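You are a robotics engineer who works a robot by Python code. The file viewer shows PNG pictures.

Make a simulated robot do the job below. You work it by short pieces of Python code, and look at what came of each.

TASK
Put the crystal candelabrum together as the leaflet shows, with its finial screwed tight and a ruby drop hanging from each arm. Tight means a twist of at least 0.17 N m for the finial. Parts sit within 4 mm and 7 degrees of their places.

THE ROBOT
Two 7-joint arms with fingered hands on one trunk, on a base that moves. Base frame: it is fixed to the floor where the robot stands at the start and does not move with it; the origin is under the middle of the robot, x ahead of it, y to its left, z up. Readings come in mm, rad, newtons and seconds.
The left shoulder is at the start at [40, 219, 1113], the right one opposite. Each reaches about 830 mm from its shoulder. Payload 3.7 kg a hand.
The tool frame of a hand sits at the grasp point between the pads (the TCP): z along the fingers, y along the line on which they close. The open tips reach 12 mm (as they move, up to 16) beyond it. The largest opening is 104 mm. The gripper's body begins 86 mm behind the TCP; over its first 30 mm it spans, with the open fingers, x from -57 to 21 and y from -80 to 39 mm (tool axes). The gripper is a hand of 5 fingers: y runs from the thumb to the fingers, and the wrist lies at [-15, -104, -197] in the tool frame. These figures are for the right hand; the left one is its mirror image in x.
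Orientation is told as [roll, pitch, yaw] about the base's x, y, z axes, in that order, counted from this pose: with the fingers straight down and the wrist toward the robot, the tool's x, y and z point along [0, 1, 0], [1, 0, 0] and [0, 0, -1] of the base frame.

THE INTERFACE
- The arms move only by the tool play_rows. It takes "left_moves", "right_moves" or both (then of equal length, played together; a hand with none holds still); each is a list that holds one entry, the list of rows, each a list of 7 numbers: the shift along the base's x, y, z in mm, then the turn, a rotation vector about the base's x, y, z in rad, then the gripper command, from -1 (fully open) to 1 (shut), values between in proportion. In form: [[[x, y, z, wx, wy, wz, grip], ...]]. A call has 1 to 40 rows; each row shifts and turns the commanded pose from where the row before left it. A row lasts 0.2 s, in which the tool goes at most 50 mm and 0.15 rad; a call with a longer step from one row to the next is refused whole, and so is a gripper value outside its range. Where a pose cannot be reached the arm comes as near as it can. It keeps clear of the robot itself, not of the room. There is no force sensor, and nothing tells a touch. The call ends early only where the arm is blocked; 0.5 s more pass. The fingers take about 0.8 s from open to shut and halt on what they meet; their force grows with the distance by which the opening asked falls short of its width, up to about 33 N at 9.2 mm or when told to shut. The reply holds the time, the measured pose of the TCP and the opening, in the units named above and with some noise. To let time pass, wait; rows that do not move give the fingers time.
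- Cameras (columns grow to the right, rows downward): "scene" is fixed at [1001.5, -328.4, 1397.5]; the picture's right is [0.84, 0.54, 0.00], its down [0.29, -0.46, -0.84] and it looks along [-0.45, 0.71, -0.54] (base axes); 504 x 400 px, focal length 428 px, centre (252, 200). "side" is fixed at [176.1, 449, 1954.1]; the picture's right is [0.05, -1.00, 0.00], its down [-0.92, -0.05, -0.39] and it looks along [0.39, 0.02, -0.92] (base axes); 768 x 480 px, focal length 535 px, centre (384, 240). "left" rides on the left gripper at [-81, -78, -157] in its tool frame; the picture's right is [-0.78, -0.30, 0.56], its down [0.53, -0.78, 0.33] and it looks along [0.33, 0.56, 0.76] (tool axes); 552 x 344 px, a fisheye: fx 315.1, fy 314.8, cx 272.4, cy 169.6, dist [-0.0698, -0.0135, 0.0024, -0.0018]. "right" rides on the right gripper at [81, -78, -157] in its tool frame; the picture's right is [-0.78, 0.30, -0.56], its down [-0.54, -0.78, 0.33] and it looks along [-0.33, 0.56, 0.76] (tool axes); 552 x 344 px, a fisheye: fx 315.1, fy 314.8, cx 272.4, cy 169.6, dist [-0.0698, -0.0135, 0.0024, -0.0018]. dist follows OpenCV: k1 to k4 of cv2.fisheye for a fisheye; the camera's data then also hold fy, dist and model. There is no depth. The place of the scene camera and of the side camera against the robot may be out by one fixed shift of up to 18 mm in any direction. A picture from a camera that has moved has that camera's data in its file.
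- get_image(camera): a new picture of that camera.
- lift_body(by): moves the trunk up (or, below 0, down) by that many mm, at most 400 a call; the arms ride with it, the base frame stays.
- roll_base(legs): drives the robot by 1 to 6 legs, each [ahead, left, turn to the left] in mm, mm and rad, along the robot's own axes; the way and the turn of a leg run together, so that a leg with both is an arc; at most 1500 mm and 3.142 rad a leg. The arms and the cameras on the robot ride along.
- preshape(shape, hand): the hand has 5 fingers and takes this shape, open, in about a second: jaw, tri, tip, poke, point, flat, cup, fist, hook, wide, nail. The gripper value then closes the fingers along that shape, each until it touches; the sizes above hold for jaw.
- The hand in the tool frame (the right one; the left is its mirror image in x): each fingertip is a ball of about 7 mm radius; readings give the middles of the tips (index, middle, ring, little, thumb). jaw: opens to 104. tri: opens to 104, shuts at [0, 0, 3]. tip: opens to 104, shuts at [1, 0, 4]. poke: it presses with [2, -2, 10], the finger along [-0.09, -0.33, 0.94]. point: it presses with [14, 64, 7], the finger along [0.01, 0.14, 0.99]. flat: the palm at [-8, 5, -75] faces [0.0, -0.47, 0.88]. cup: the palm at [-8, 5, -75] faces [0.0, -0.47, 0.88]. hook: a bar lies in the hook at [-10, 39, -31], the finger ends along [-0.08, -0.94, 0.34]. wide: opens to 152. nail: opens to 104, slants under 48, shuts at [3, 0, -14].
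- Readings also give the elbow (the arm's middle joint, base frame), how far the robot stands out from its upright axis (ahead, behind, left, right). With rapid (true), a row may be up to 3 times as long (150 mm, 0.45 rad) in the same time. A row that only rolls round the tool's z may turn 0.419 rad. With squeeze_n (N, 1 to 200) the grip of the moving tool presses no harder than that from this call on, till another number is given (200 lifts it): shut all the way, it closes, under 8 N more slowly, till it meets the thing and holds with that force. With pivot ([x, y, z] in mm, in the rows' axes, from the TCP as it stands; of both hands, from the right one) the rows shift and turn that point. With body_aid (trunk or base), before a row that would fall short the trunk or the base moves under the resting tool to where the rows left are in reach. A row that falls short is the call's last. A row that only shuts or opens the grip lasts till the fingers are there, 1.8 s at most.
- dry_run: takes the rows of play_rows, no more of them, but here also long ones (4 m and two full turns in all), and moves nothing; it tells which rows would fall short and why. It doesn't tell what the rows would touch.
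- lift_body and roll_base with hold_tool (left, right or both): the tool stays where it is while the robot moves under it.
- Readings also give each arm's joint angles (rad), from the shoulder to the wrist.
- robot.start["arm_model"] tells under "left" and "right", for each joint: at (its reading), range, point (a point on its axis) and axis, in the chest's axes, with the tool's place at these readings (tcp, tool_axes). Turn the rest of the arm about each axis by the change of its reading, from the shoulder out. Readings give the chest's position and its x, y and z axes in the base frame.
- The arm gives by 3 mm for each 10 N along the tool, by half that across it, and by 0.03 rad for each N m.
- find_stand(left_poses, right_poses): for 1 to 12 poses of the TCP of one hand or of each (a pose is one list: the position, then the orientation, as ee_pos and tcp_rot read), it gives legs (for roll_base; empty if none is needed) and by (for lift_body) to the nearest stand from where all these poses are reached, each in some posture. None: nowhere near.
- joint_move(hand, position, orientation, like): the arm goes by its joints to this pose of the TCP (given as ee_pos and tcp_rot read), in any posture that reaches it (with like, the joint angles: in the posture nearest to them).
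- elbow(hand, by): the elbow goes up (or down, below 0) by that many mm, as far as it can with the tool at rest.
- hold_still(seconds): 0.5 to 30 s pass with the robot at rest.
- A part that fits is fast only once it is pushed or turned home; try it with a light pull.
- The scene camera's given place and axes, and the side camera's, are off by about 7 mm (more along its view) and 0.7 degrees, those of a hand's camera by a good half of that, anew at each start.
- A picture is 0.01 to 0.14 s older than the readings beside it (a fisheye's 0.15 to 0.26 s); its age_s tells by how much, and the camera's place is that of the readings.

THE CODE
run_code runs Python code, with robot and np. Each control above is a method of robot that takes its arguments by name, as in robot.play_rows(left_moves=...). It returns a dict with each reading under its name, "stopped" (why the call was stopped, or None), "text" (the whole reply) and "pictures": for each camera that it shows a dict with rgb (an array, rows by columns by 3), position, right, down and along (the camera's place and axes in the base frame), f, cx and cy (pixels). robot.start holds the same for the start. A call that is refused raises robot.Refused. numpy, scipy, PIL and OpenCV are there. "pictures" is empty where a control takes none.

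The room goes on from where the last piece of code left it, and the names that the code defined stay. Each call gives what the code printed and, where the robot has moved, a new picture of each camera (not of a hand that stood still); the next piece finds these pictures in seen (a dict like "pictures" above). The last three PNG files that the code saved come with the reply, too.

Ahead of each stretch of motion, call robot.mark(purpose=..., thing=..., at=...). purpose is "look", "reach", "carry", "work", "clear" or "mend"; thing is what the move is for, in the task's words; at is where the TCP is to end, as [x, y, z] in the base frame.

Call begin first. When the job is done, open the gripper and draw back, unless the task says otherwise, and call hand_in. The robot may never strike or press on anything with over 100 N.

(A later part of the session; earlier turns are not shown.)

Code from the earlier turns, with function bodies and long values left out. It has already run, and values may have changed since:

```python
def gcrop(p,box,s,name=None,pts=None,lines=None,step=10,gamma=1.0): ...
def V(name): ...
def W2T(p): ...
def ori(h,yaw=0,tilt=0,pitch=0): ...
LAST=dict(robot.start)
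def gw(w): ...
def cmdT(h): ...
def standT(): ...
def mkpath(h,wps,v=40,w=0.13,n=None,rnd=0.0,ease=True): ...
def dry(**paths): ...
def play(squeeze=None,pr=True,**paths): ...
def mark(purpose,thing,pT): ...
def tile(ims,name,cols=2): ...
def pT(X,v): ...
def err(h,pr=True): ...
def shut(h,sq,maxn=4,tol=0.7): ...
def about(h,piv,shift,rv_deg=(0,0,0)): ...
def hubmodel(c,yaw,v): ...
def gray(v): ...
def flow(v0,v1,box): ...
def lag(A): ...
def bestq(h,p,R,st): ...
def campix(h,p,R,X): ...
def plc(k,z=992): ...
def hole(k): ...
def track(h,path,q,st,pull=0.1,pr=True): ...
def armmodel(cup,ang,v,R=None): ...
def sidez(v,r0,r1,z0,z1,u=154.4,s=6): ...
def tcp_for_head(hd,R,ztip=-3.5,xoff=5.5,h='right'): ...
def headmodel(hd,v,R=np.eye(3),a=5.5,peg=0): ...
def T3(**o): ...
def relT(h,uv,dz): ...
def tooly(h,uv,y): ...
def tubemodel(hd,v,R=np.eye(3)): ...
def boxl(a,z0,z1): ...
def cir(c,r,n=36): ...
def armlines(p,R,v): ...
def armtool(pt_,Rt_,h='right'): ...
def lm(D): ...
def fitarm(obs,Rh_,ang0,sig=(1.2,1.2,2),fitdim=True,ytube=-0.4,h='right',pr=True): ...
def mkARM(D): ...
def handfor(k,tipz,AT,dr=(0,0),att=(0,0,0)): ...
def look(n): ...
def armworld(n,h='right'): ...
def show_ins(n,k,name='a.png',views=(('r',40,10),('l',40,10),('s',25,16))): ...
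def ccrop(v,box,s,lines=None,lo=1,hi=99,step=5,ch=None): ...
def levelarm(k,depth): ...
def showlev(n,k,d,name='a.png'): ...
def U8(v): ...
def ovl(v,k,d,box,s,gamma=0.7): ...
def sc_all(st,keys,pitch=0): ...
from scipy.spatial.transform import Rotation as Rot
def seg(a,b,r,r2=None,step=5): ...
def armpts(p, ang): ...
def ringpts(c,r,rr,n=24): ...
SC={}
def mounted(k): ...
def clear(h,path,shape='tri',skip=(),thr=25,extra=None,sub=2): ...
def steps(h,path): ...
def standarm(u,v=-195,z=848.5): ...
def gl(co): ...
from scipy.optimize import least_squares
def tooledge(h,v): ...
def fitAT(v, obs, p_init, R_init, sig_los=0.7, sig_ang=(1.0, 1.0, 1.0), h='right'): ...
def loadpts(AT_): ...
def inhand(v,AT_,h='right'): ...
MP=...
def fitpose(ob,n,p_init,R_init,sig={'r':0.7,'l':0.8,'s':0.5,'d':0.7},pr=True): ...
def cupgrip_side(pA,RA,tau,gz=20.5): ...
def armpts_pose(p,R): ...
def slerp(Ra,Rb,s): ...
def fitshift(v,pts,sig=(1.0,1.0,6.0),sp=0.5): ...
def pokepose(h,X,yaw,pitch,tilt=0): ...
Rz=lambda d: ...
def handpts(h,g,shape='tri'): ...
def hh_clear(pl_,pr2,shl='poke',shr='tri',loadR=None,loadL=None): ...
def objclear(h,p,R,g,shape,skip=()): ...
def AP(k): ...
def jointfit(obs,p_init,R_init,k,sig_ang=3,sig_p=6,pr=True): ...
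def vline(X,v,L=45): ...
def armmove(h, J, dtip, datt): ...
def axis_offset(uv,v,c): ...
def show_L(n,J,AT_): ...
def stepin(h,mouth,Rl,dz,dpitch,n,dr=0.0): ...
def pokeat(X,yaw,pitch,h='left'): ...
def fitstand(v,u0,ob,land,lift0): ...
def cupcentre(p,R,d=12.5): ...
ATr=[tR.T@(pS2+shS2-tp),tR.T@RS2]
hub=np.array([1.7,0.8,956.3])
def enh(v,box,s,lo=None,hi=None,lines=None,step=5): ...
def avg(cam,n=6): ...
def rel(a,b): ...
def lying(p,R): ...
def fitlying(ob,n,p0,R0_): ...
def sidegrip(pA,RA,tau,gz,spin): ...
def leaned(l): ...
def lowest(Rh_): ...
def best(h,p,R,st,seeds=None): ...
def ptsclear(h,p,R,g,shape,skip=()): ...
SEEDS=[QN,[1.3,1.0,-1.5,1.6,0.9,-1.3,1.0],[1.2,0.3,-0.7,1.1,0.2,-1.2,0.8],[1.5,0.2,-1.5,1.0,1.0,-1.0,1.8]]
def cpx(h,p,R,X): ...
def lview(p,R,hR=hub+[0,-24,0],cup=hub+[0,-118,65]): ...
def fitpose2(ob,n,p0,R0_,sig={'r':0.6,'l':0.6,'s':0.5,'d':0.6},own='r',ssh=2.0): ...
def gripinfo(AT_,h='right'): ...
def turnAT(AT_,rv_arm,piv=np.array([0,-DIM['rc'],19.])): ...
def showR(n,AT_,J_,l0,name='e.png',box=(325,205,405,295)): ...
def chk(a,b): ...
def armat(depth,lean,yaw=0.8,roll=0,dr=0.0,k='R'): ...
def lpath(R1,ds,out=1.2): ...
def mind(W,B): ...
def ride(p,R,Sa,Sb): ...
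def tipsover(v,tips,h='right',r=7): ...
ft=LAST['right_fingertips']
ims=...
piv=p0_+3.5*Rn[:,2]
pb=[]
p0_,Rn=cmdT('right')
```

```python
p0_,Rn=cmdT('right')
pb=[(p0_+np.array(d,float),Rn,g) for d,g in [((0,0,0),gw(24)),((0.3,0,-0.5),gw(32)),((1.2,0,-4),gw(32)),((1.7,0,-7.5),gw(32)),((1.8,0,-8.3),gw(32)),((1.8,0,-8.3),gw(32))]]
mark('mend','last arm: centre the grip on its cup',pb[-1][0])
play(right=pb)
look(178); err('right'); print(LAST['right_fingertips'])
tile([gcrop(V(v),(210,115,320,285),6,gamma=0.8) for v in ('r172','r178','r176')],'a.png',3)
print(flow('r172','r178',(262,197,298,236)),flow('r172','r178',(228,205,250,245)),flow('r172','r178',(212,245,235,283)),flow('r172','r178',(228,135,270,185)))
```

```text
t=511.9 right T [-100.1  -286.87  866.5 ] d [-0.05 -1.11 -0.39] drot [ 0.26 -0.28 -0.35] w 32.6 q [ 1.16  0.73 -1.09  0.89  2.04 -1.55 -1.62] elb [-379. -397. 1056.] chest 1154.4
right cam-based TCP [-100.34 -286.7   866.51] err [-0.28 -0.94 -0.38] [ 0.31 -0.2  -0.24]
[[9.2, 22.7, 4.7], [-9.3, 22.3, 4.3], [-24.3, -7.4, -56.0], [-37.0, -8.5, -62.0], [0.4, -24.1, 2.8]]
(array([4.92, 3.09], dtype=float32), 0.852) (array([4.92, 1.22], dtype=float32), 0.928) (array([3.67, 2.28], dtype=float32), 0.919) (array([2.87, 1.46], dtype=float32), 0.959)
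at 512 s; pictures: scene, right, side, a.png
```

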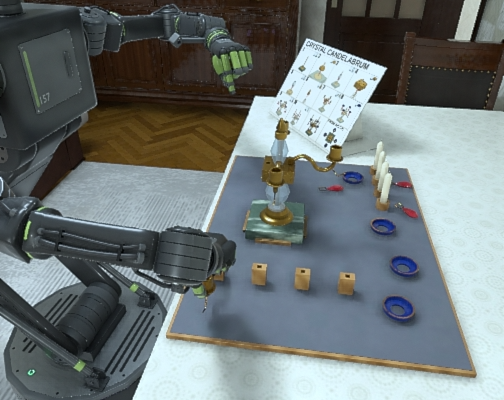

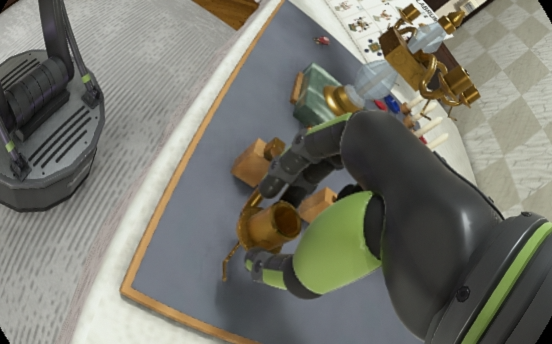

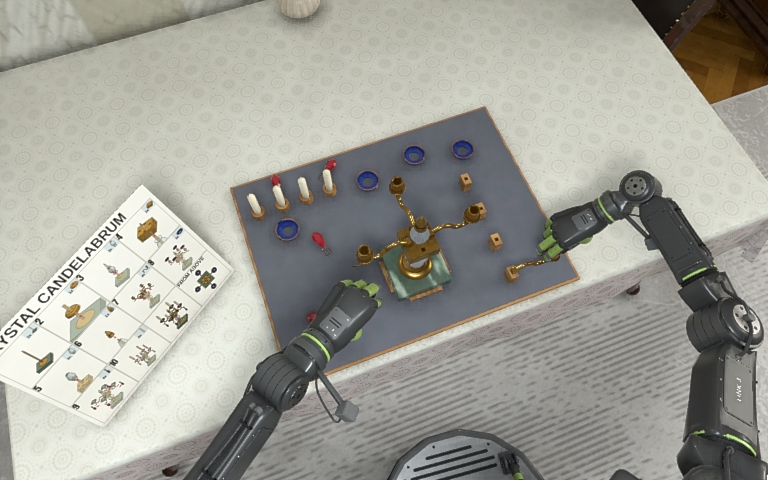

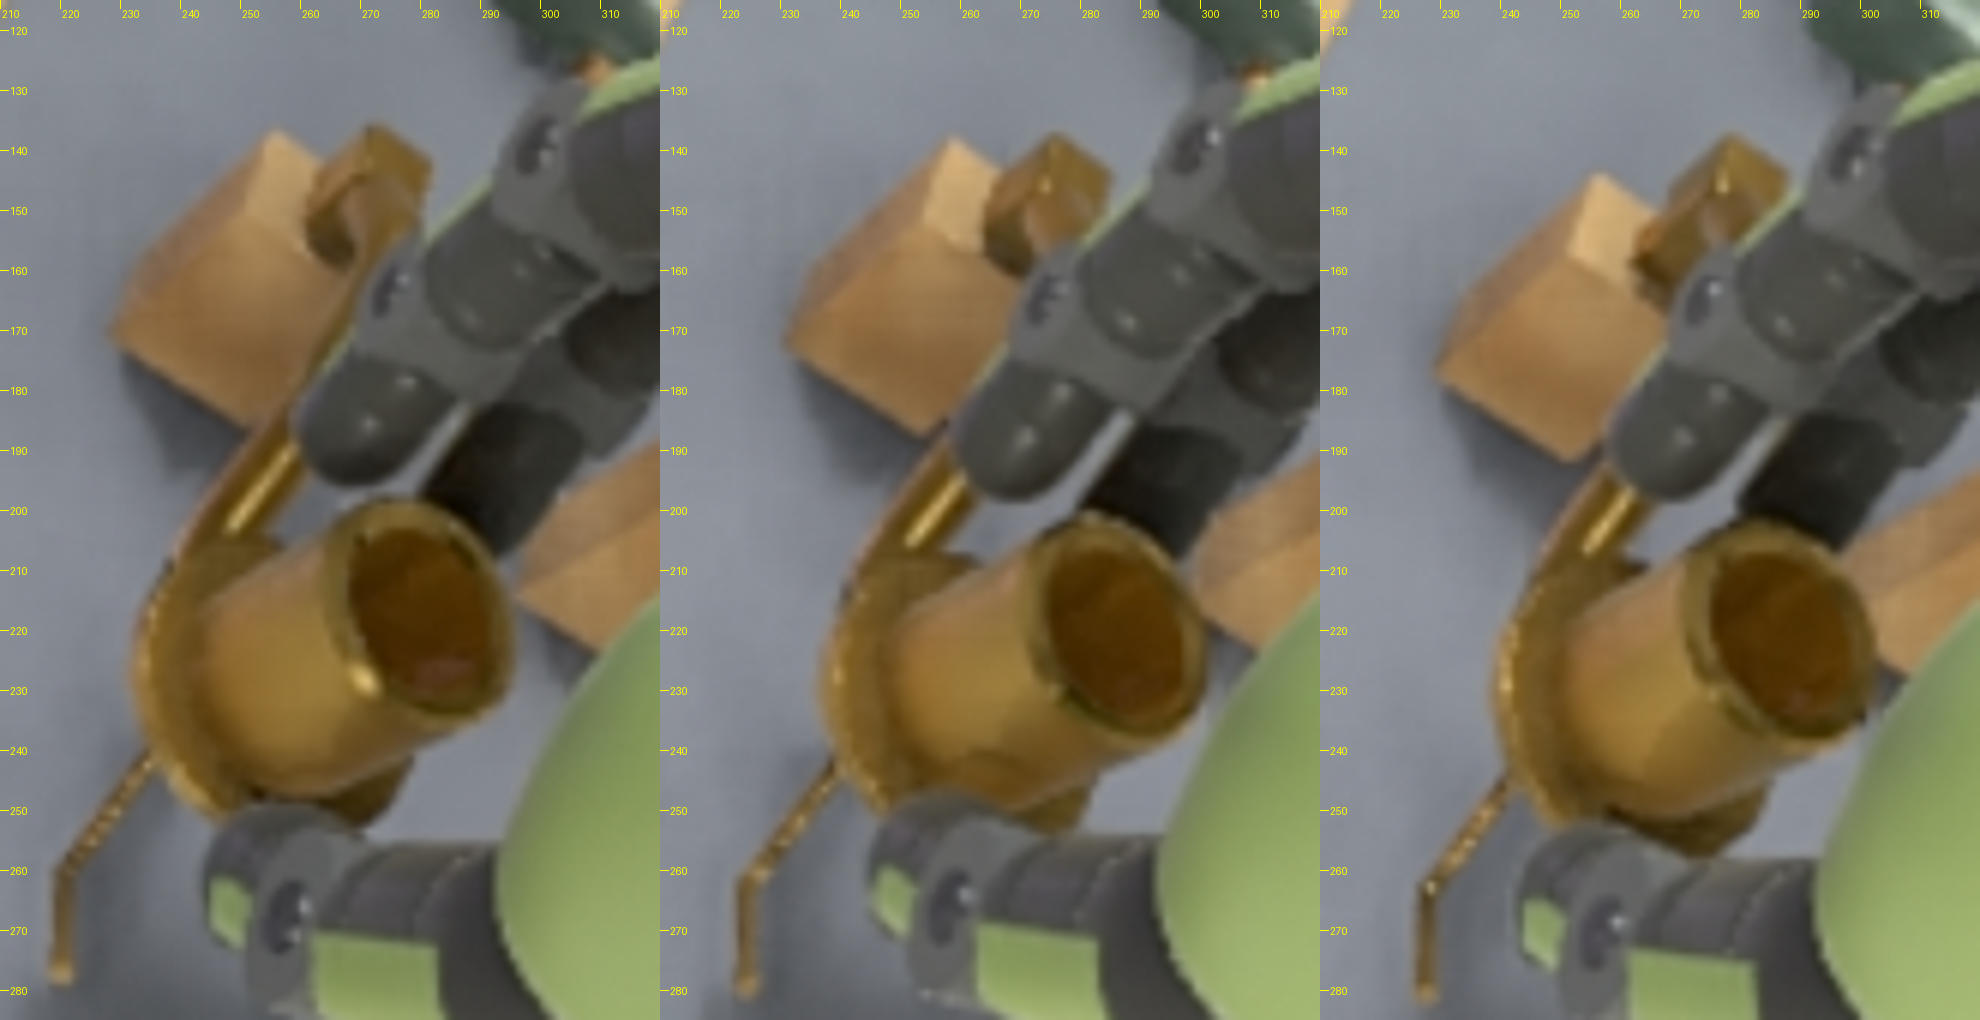

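```python
p0_,Rn=cmdT('right')
mark('mend','last arm: centre the grip on its cup',p0_+[1.1,0,0])
play(squeeze=24,right=[(p0_+np.array([1.15,0,-0.3]),Rn,gw(28))],pr=False)
shut('right',24)
look(179)
tile([gcrop(V(v),(210,115,320,285),6,gamma=0.7) for v in ('r173','r179','r130')],'a.png',3)
```

```text
widths [17.4, 17.4] [[9.3, 14.5, 3.1], [-9.8, 14.6, 1.5], [-25.0, -6.0, -63.6], [-36.4, -6.6, -70.2], [0.3, -16.0, 1.7]]
t=514.0 right T [ -99.26 -287.91  866.4 ] d [-0.36 -2.15 -0.19] drot [-0.26 -0.06 -0.25] w 17.4 q [ 1.16  0.73 -1.1   0.88  2.03 -1.55 -1.62] elb [-377. -398. 1057.] chest 1156.4
at 514 s; pictures: scene, right, side, a.png
```

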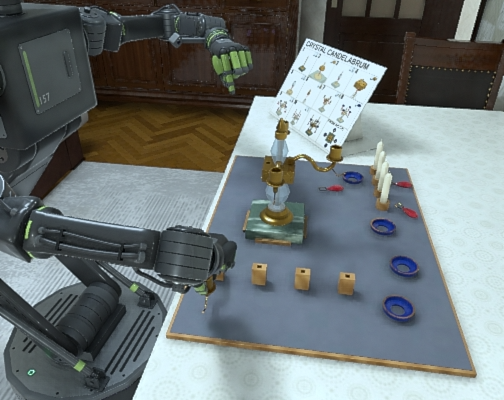

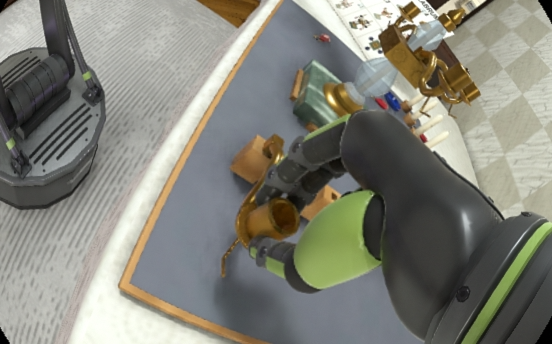

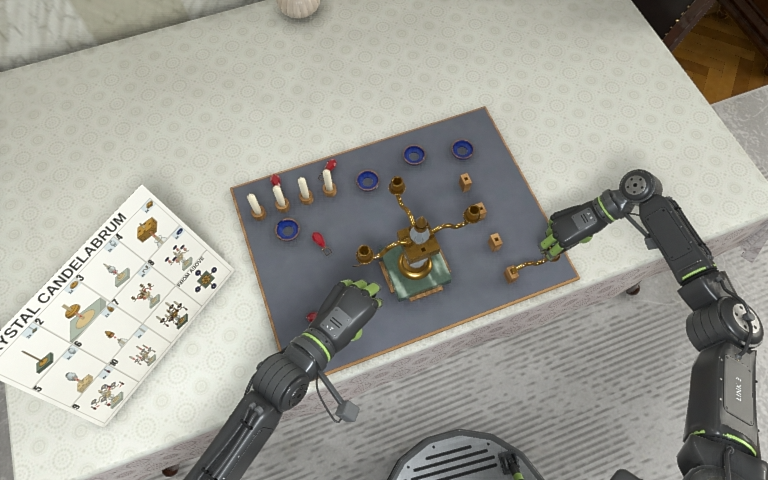

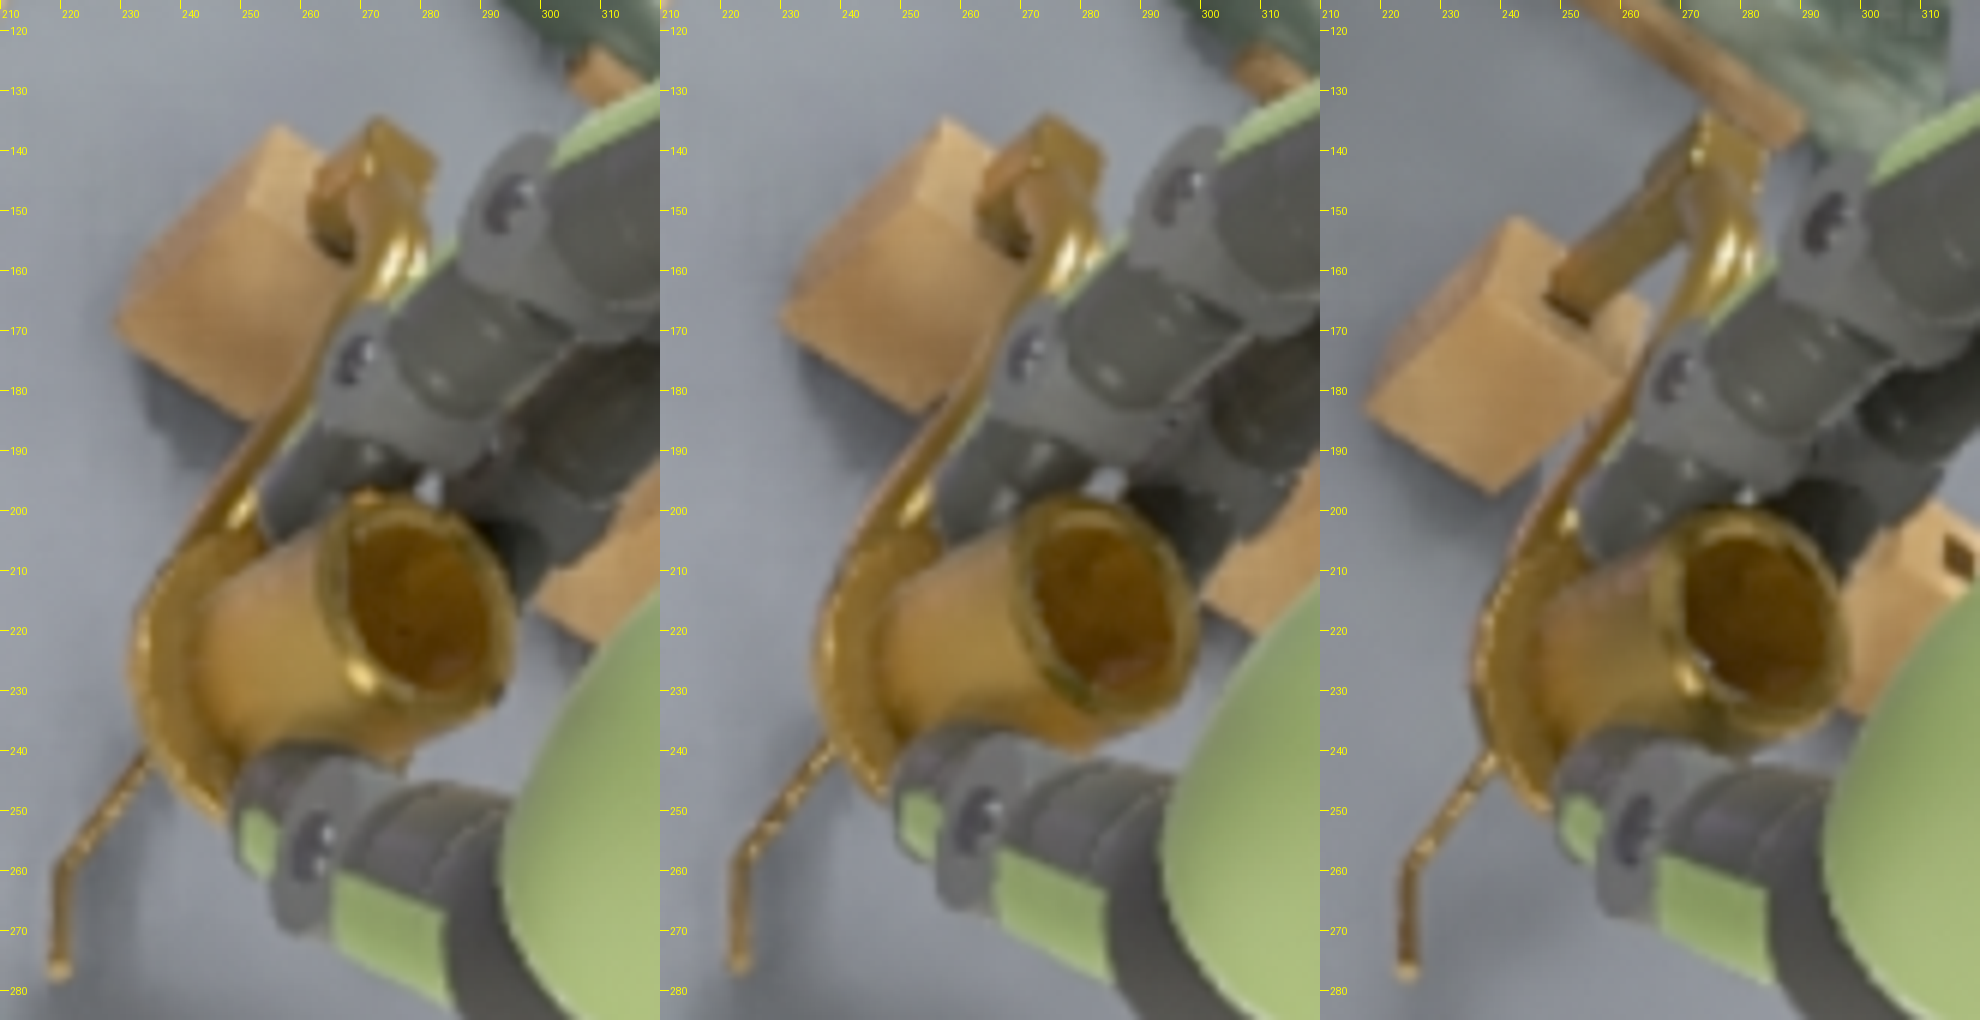

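```python
p0_,Rn=cmdT('right')
piv=p0_+3.5*Rn[:,2]; pE0,RE0=p0_.copy(),Rn.copy()
pb=[]
for dz,a_ in [(0,2),(0.5,3.5),(2.5,4.3),(5,4.5),(8,4.5),(11,4.5),(14,4.5),(15,4.5),(15,4.5)]:
    p,R=about('right',piv,(0,-0.7*min(1,a_/3.5),dz),(a_,0,0))[:2]; pb.append((p,R,1.0))
mark('carry','last arm',pb[-1][0])
play(right=pb)
look(180); err('right'); print(LAST['right_fingertips'])
tile([gcrop(V(v),(210,115,320,285),6,gamma=0.8) for v in ('r179','r180','r130')],'a.png',3)
```

```text
t=516.2 right T [ -97.12 -290.21  881.1 ] d [ 1.78 -3.48 -0.43] drot [-0.58  0.06 -0.34] w 16.6 q [ 1.17  0.72 -1.06  0.83  2.08 -1.61 -1.65] elb [-373. -395. 1058.] chest 1156.4
right cam-based TCP [ -97.39 -290.2   880.52] err [ 1.52 -3.47 -1.01] [-0.74  0.03 -0.19]
[[8.6, 16.0, 3.2], [-8.9, 15.0, 2.8], [-25.3, -5.6, -65.7], [-37.2, -6.1, -71.1], [0.3, -16.0, 1.7]]
at 516 s; pictures: scene, right, side, a.png
```

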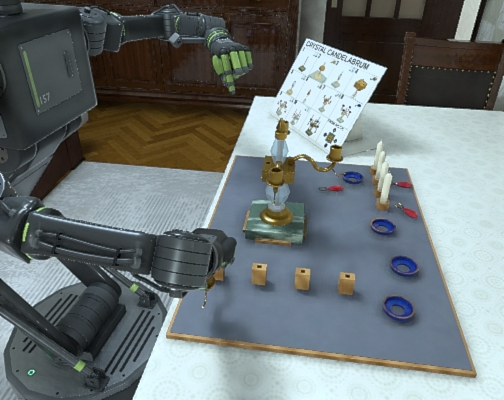

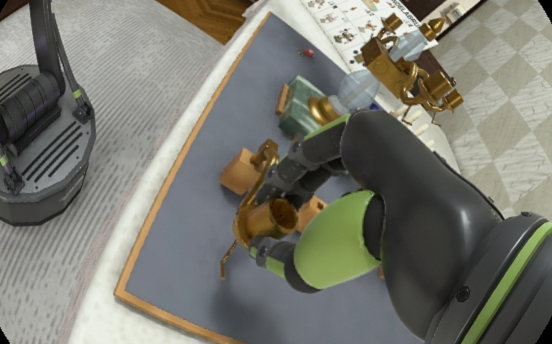

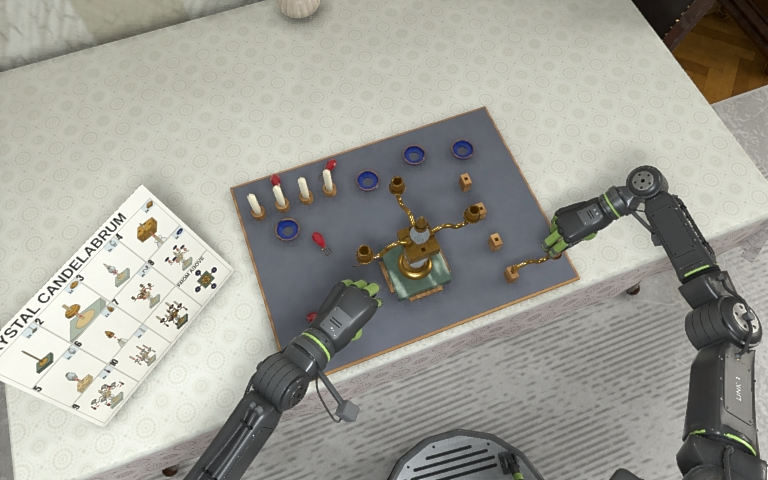

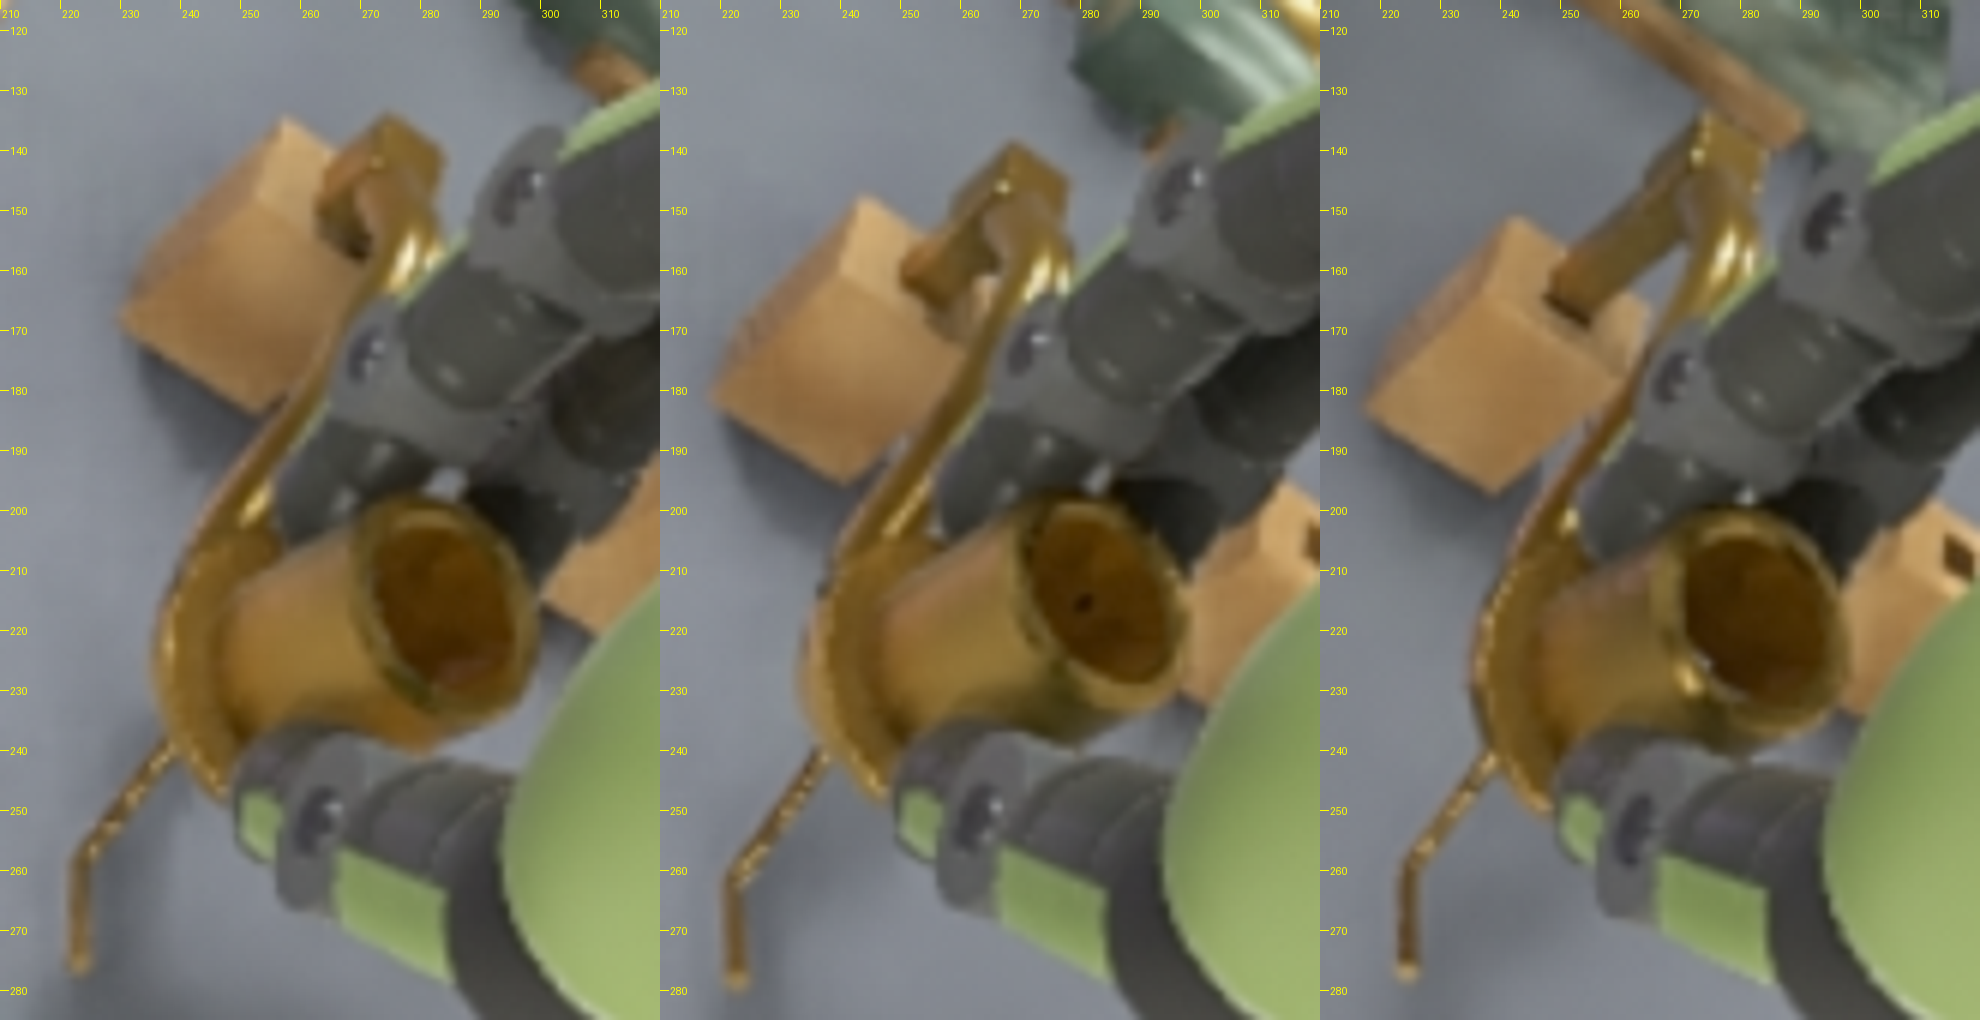

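```python
p0_,Rn=cmdT('right')
piv=p0_+3.5*Rn[:,2]
pb=[]
for dz,dv,a_ in [(1.5,-0.6,0),(4.5,-1.3,-0.2),(8,-1.8,-0.5),(12,-2,-1),(16,-2,-1.5),(21,-2,-2),(26,-2,-2),(28,-2,-2),(28,-2,-2)]:
    p,R=about('right',piv,(0,dv,dz),(a_,0,0))[:2]; pb.append((p,R,1.0))
mark('carry','last arm',pb[-1][0])
play(right=pb)
look(181); err('right'); print(LAST['right_fingertips'])
p,R=inhand('r181',ATr)
tile([gcrop(V('r181'),(210,115,320,285),6,gamma=0.8,step=5),gcrop(V('r181'),(210,115,320,285),6,gamma=0.8,lines=armlines(p,R,'r181')),gcrop(V('d181'),(495,225,575,290),9,gamma=0.8,lines=armlines(p,R,'d181'))],'a.png',3)
```

```text
t=518.2 right T [ -98.17 -288.41  908.5 ] d [ 0.74  0.2  -1.06] drot [-0.18  0.11 -0.21] w 16.7 q [ 1.21  0.74 -1.05  0.89  2.06 -1.63 -1.57] elb [-376. -399. 1071.] chest 1154.9
right cam-based TCP [ -97.5  -289.6   909.08] err [ 1.4  -0.99 -0.48] [-0.17  0.06 -0.1 ]
[[8.6, 16.0, 3.2], [-8.9, 15.0, 2.8], [-25.3, -5.6, -65.7], [-37.2, -6.1, -71.1], [0.7, -14.8, 1.8]]
at 518 s; pictures: scene, right, side
```

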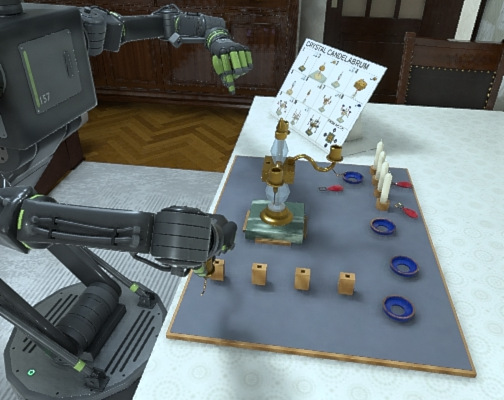

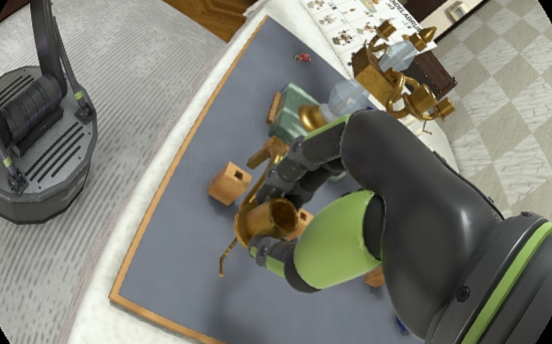

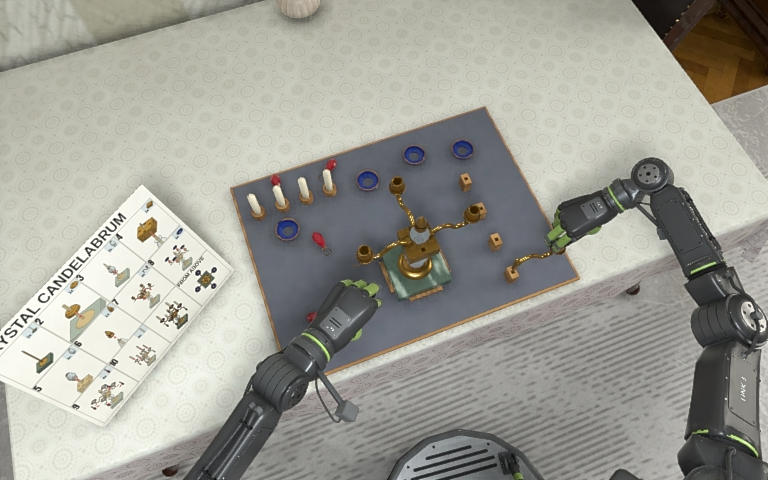

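View /workdir/runs/start0/a.png

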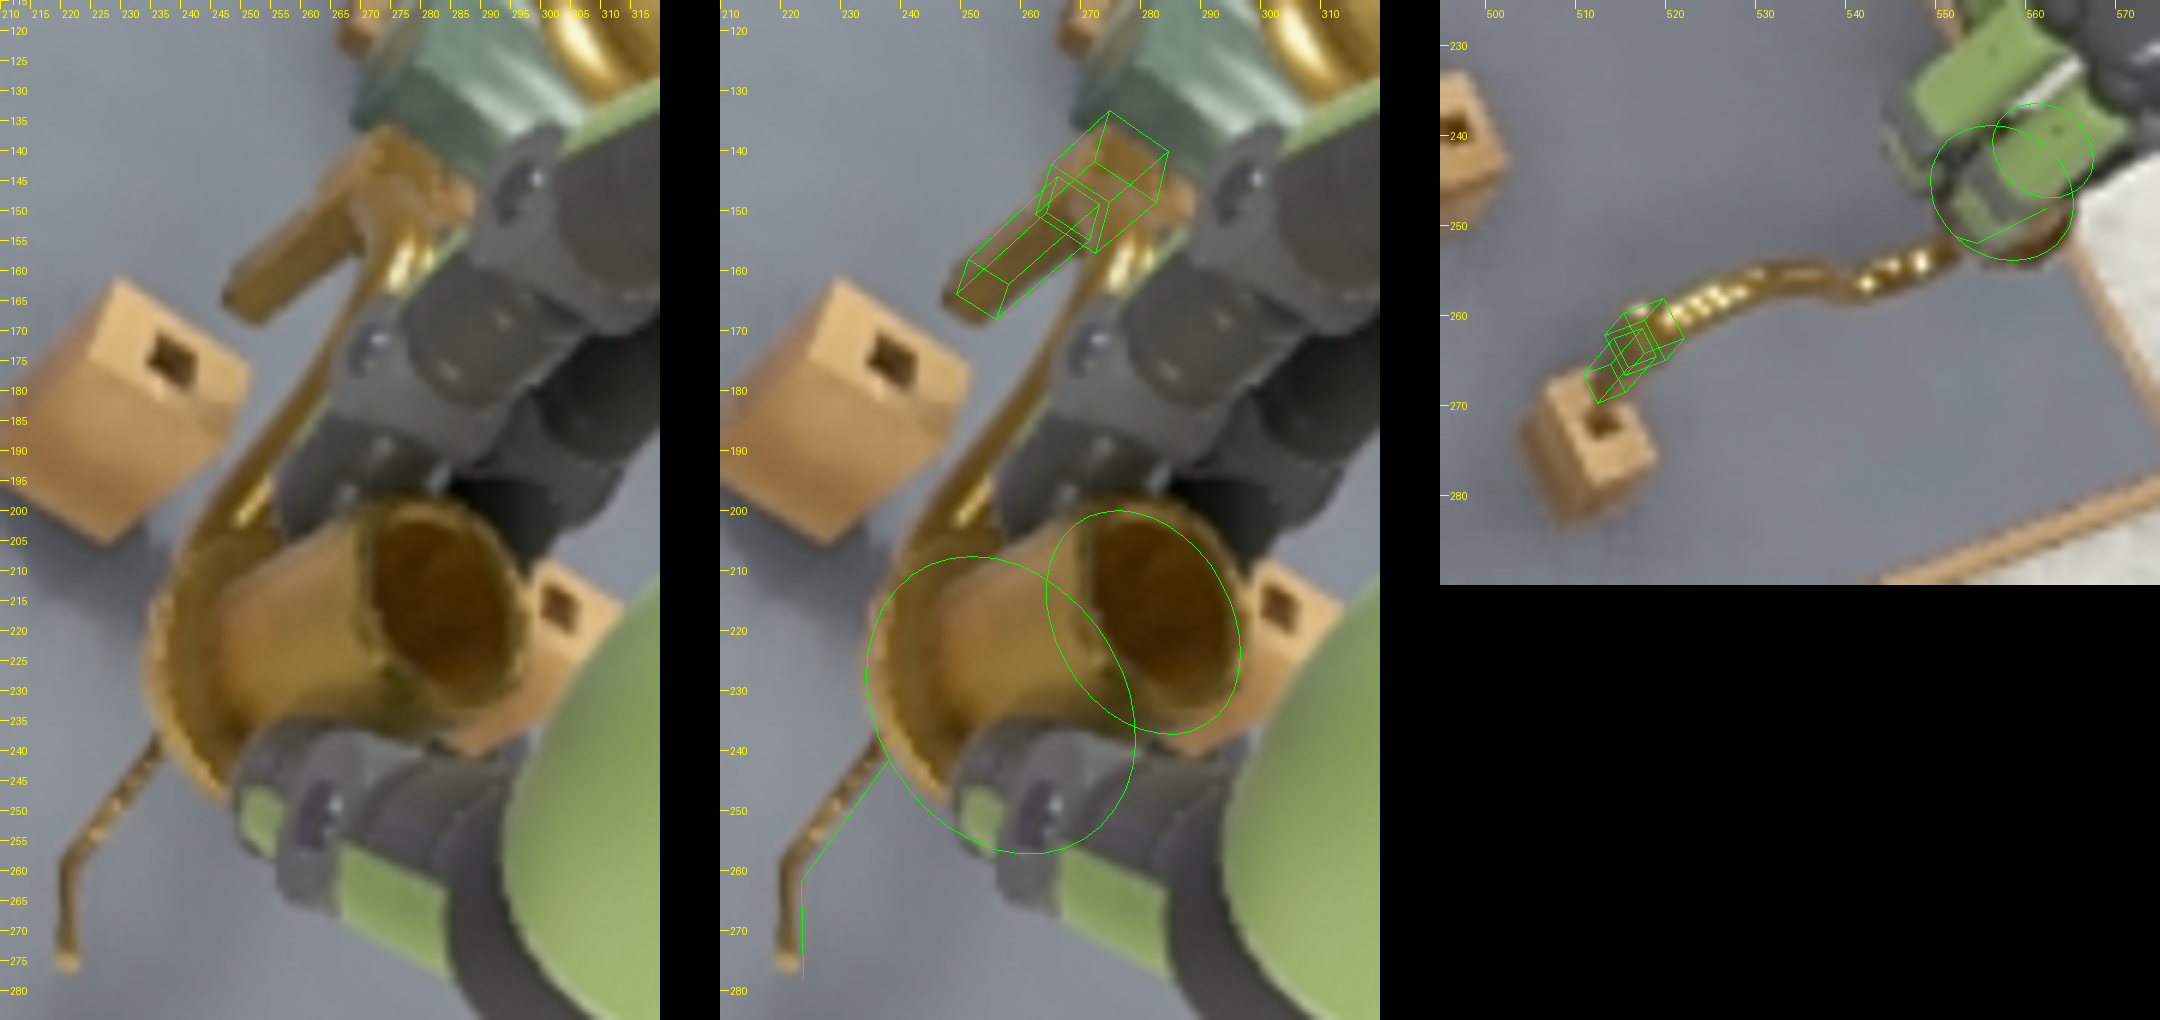

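```python
tile([gcrop(V('r181'),(240,125,295,180),16,gamma=0.7,step=5),gcrop(V('r181'),(210,190,305,285),9.3,gamma=0.7,step=5)],'b.png',2)
```

```text
at 518 s; pictures: b.png
```

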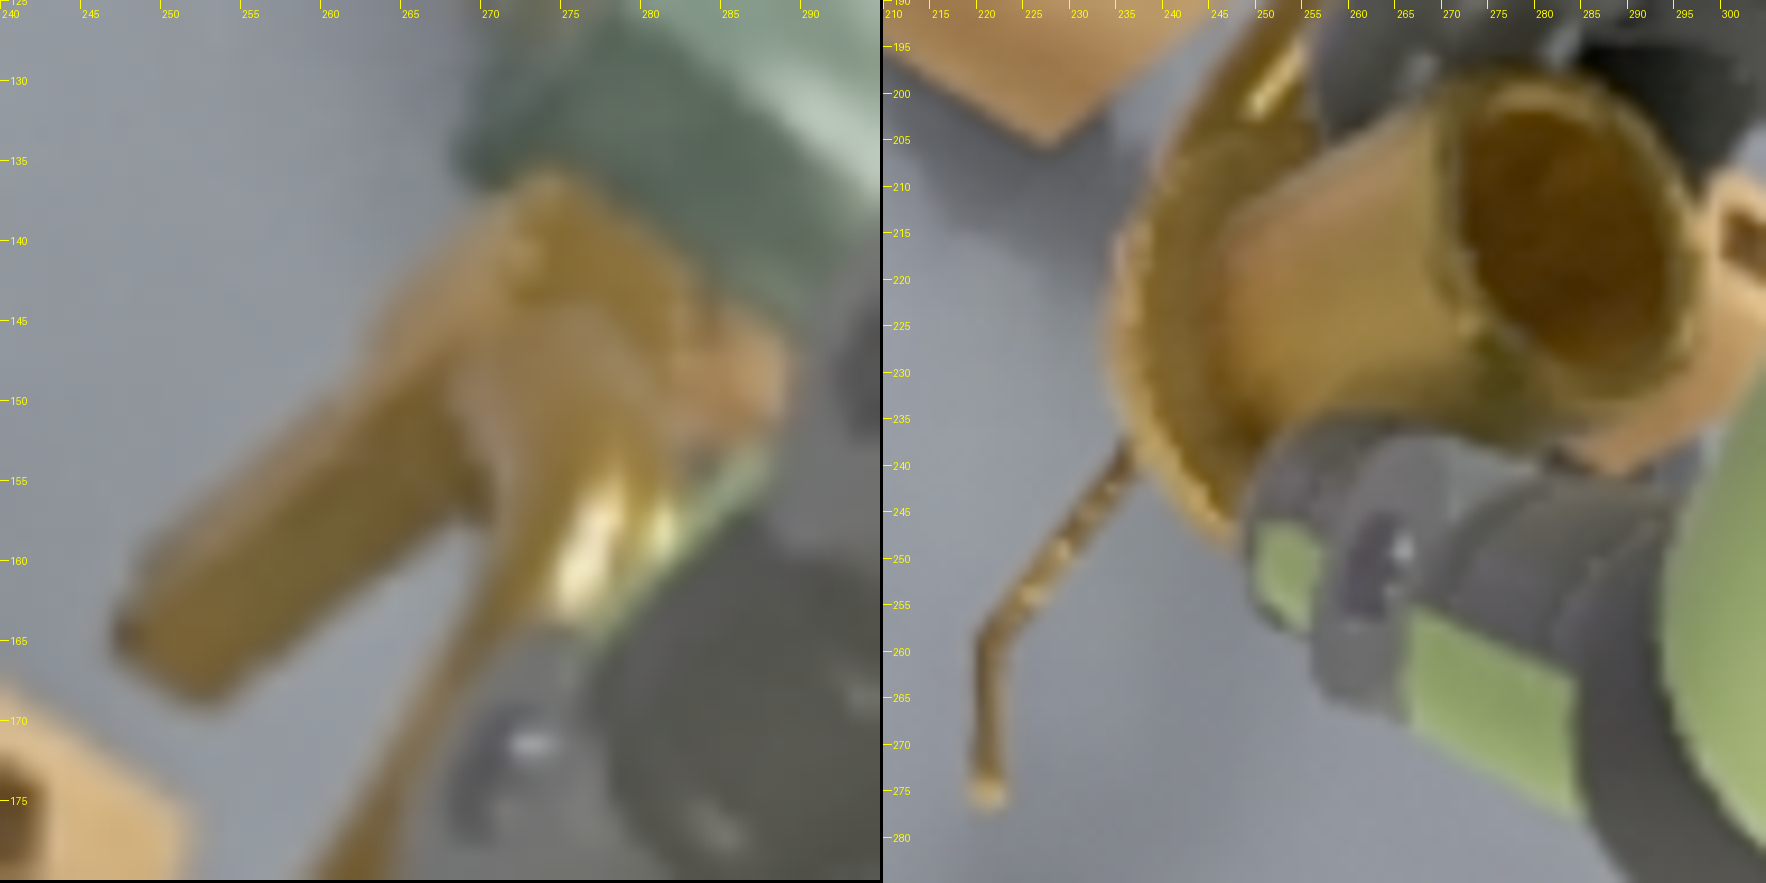

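```python
def fitin(v,ob,AT0,sp=2.0,sa=3.0):
    p0,R0_=inhand(v,AT0); c0=p0+R0_@MP['cup']
    def un(x):
        R=Rot.from_rotvec(np.radians(x[3:])).as_matrix()@R0_; return c0+x[:3]-R@MP['cup'],R
    def res(x):
        p,R=un(x); return np.r_[np.concatenate([(np.array(pT(p+R@AP(k),v))-np.array(uv))/0.6 for k,uv in ob.items()]),x[:3]/sp,x[3:]/sa]
    s=least_squares(res,np.zeros(6)); print(np.round(s.x,2),np.round(s.fun,1)); p,R=un(s.x); tp,tR=tooledge('right',v)
    return [tR.T@(p-tp),tR.T@R]
ATn=fitin('r181',{'h0':(276.3,142.5),'tip':(251.7,163.3),'cup':(283,215.5),'fl':(256.7,229),'ht':(221.3,275.2),'hb':(221,259)},ATr); gripinfo(ATn)
SC.pop('arm1',None)
ph,Rh=handfor('N',14,ATn,dr=(-9,0),att=(1.5,0,0)); print(ph,np.round(Rh,2))
p0_,Rn=cmdT('right')
wr=[(p0_+np.array([-3,0,40]),Rn,1.0),(np.array([-150,-170,1020.]),slerp(Rn,Rh,0.45),1.0),(ph+np.array([-32,-30,14]),slerp(Rn,Rh,0.93),1.0),(ph,Rh,1.0)]
pb=mkpath('right',wr,v=22,w=0.1,rnd=0.9)
print(steps('right',pb)); clear('right',pb,extra=loadpts(ATn),thr=40); print(dry(right=pb).split('\n')[0])
hN=hub+[-24,0,0]
for P_,o in [((-60,75,1040),(-100,-2,35)),((-45,70,1030),(-100,-15,45)),((-55,70,1030),(-90,-10,45)),((-60,60,1035),(-100,-20,40)),((-35,65,1035),(-110,-20,45)),((-45,55,1020),(-95,-15,48))]:
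    R=ori('left',*o); P_=np.array(P_,float); c=P_+R@[-81,-78,-157]; d=c-hN
    print(P_,o,'az',round(np.degrees(np.arctan2(d[1],-d[0]))),'el',round(np.degrees(np.arctan2(d[2],np.hypot(*d[:2])))),round(np.linalg.norm(d)),cpx('left',P_,R,hN),cpx('left',P_,R,hN+[-9,0,55]),cpx('left',P_,R,hN+[-100,0,60]),objclear('left',P_,R,-1,'poke'),hh_clear([(P_,R,-1)],[(ph,Rh,0.7)],loadR=loadpts(ATn)),best('left',P_,R,standT(),seeds=SEEDS[:3])[0][0])
```

```text
[ 0.35  2.57  0.12 -1.56  2.7  -0.85] [ 1.  -0.4 -0.7 -0.  -1.  -0.3  1.1  0.3  0.2 -0.1 -0.5  0.6  0.2  1.3  0.1 -0.5  0.9 -0.3]
in tool
 [[-1.    0.   -0.02]
 [-0.    0.98  0.18]
 [ 0.02  0.18 -0.98]] cup top [-1.8  5.2 -7.7]
    [-10.2  12.6  -8.9] 16.2 129
    [ 7.3 11.5 -8.4] 13.6 58
    [ -2.3 -18.  -12.9] 18.1 -97
[-130.21    2.43 1031.1 ] [[ 0.    0.98  0.2 ]
 [ 1.    0.   -0.02]
 [-0.02  0.2  -0.98]]
(20.1, 0.098)
right 21 rows; close: {'finial': (17.0, 'load', 21), 'crystal': (10.7, 'load', 21), 'hub': (15.2, 'load', 21), 'stand1': (20.5, 'load', 1), 'armL': (31.7, 'load', 21), 'armR': (30.9, 'load', 21)}
every row is in reach
[ -60.   75. 1040.] (-100, -2, 35) az 68 el 33 306 [297, 265] [266, 224] [346, 155] (63.2, 'thumb', 'armL') (59.1, 'index', 'index', 0) 0.66
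[ -45.   70. 1030.] (-100, -15, 45) az 64 el 23 284 [333, 259] [296, 213] [372, 133] (44.8, 'thumb', 'armL') (53.7, 'index', 'load', 0) 0.8
[ -55.   70. 1030.] (-90, -10, 45) az 58 el 24 289 [326, 259] [293, 213] [373, 142] (54.2, 'folded', 'armL') (53.1, 'index', 'load', 0) 0.91
[ -60.   60. 1035.] (-100, -20, 40) az 57 el 25 285 [331, 265] [289, 226] [360, 142] (62.7, 'index', 'finial') (45.5, 'index', 'load', 0) 0.92
[ -35.   65. 1035.] (-110, -20, 45) az 70 el 23 277 [344, 263] [304, 218] [375, 130] (37.2, 'thumb', 'armL') (51.0, 'index', 'load', 0) 0.68
[ -45.   55. 1020.] (-95, -15, 48) az 59 el 21 266 [330, 262] [291, 211] [373, 128] (41.8, 'thumb', 'armL') (36.7, 'index', 'load', 0) 0.88
at 518 s; pictures: scene, side
```

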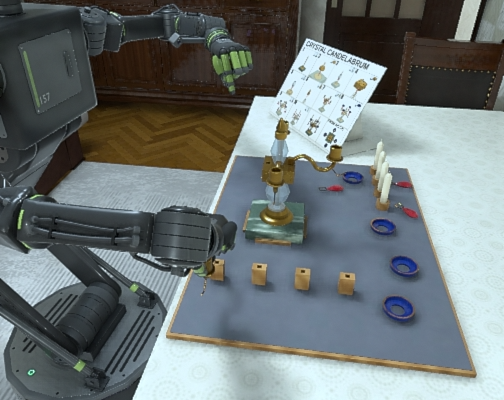

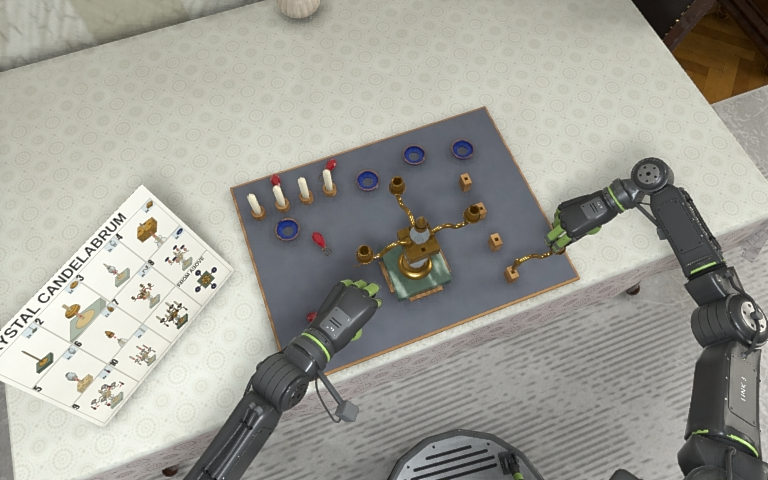

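```python
PV=np.array([-33,58,1030.]); RV=ori('left',-108,-20,45)
pa=mkpath('left',[(PV,RV,-1)],n=len(pb))
clear('left',pa,'poke',thr=45); hc=hh_clear(pa,[(p,R,0.7) for p,R,g in pb],loadR=loadpts(ATn)); t_=dry(left=pa,right=pb).split('\n')[0]; print(hc,t_)
if t_.startswith('every') and hc[0]>20:
    mark('carry','last arm',ph)
    play(left=pa+[pa[-1]],right=pb+[pb[-1]]); look(182); print(LAST['right_fingertips'])
    print(flow('r181','r182',(262,197,303,238)),flow('r181','r182',(212,245,235,283)))
    pH,RH=inhand('r182',ATn)
    ims=[gcrop(V('r182'),(205,105,305,205),9,gamma=0.7,step=5,lines=hubmodel(hub,0.8,'r182')+armlines(pH,RH,'r182')),gcrop(V('r182'),(205,105,305,205),9,gamma=0.7,step=5),
         gcrop(V('l182'),(285,195,395,305),8.2,gamma=0.7,step=5,lines=hubmodel(hub,0.8,'l182')+armlines(pH,RH,'l182')),gcrop(V('l182'),(285,195,395,305),8.2,gamma=0.7,step=5)]
    tile(ims,'a.png',2)
```

```text
left 21 rows; close: {'finial': (42.9, 'index', 21), 'armL': (33.4, 'thumb', 21)}
(42.3, 'index', 'load', 20) every row is in reach
t=523.1 left T [ -32.08   58.46 1031.5 ] d [0.92 0.46 1.5 ] drot [-0.01  0.26  0.36] w 0.0 q [ 1.04  0.62 -0.82  1.26  2.36 -1.11 -1.5 ] elb [-280.  405. 1027.] chest 1157.8
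t=523.1 right T [-128.88    2.92 1029.  ] d [ 1.32  0.48 -2.1 ] drot [-0.1   0.11  0.06] w 16.8 q [ 1.51  0.34 -1.36  2.04  0.74 -1.72  1.41] elb [-292. -296. 1136.] chest 1157.8
[[9.5, 14.8, 3.5], [-9.6, 14.0, 2.4], [-25.3, -5.6, -65.7], [-37.2, -6.1, -71.1], [-0.2, -15.4, 2.5]]
(array([0.37, 1.2 ], dtype=float32), 0.706) (array([ 2.67, -3.15], dtype=float32), 0.333)
at 523 s; pictures: scene, right, left, side, a.png
```

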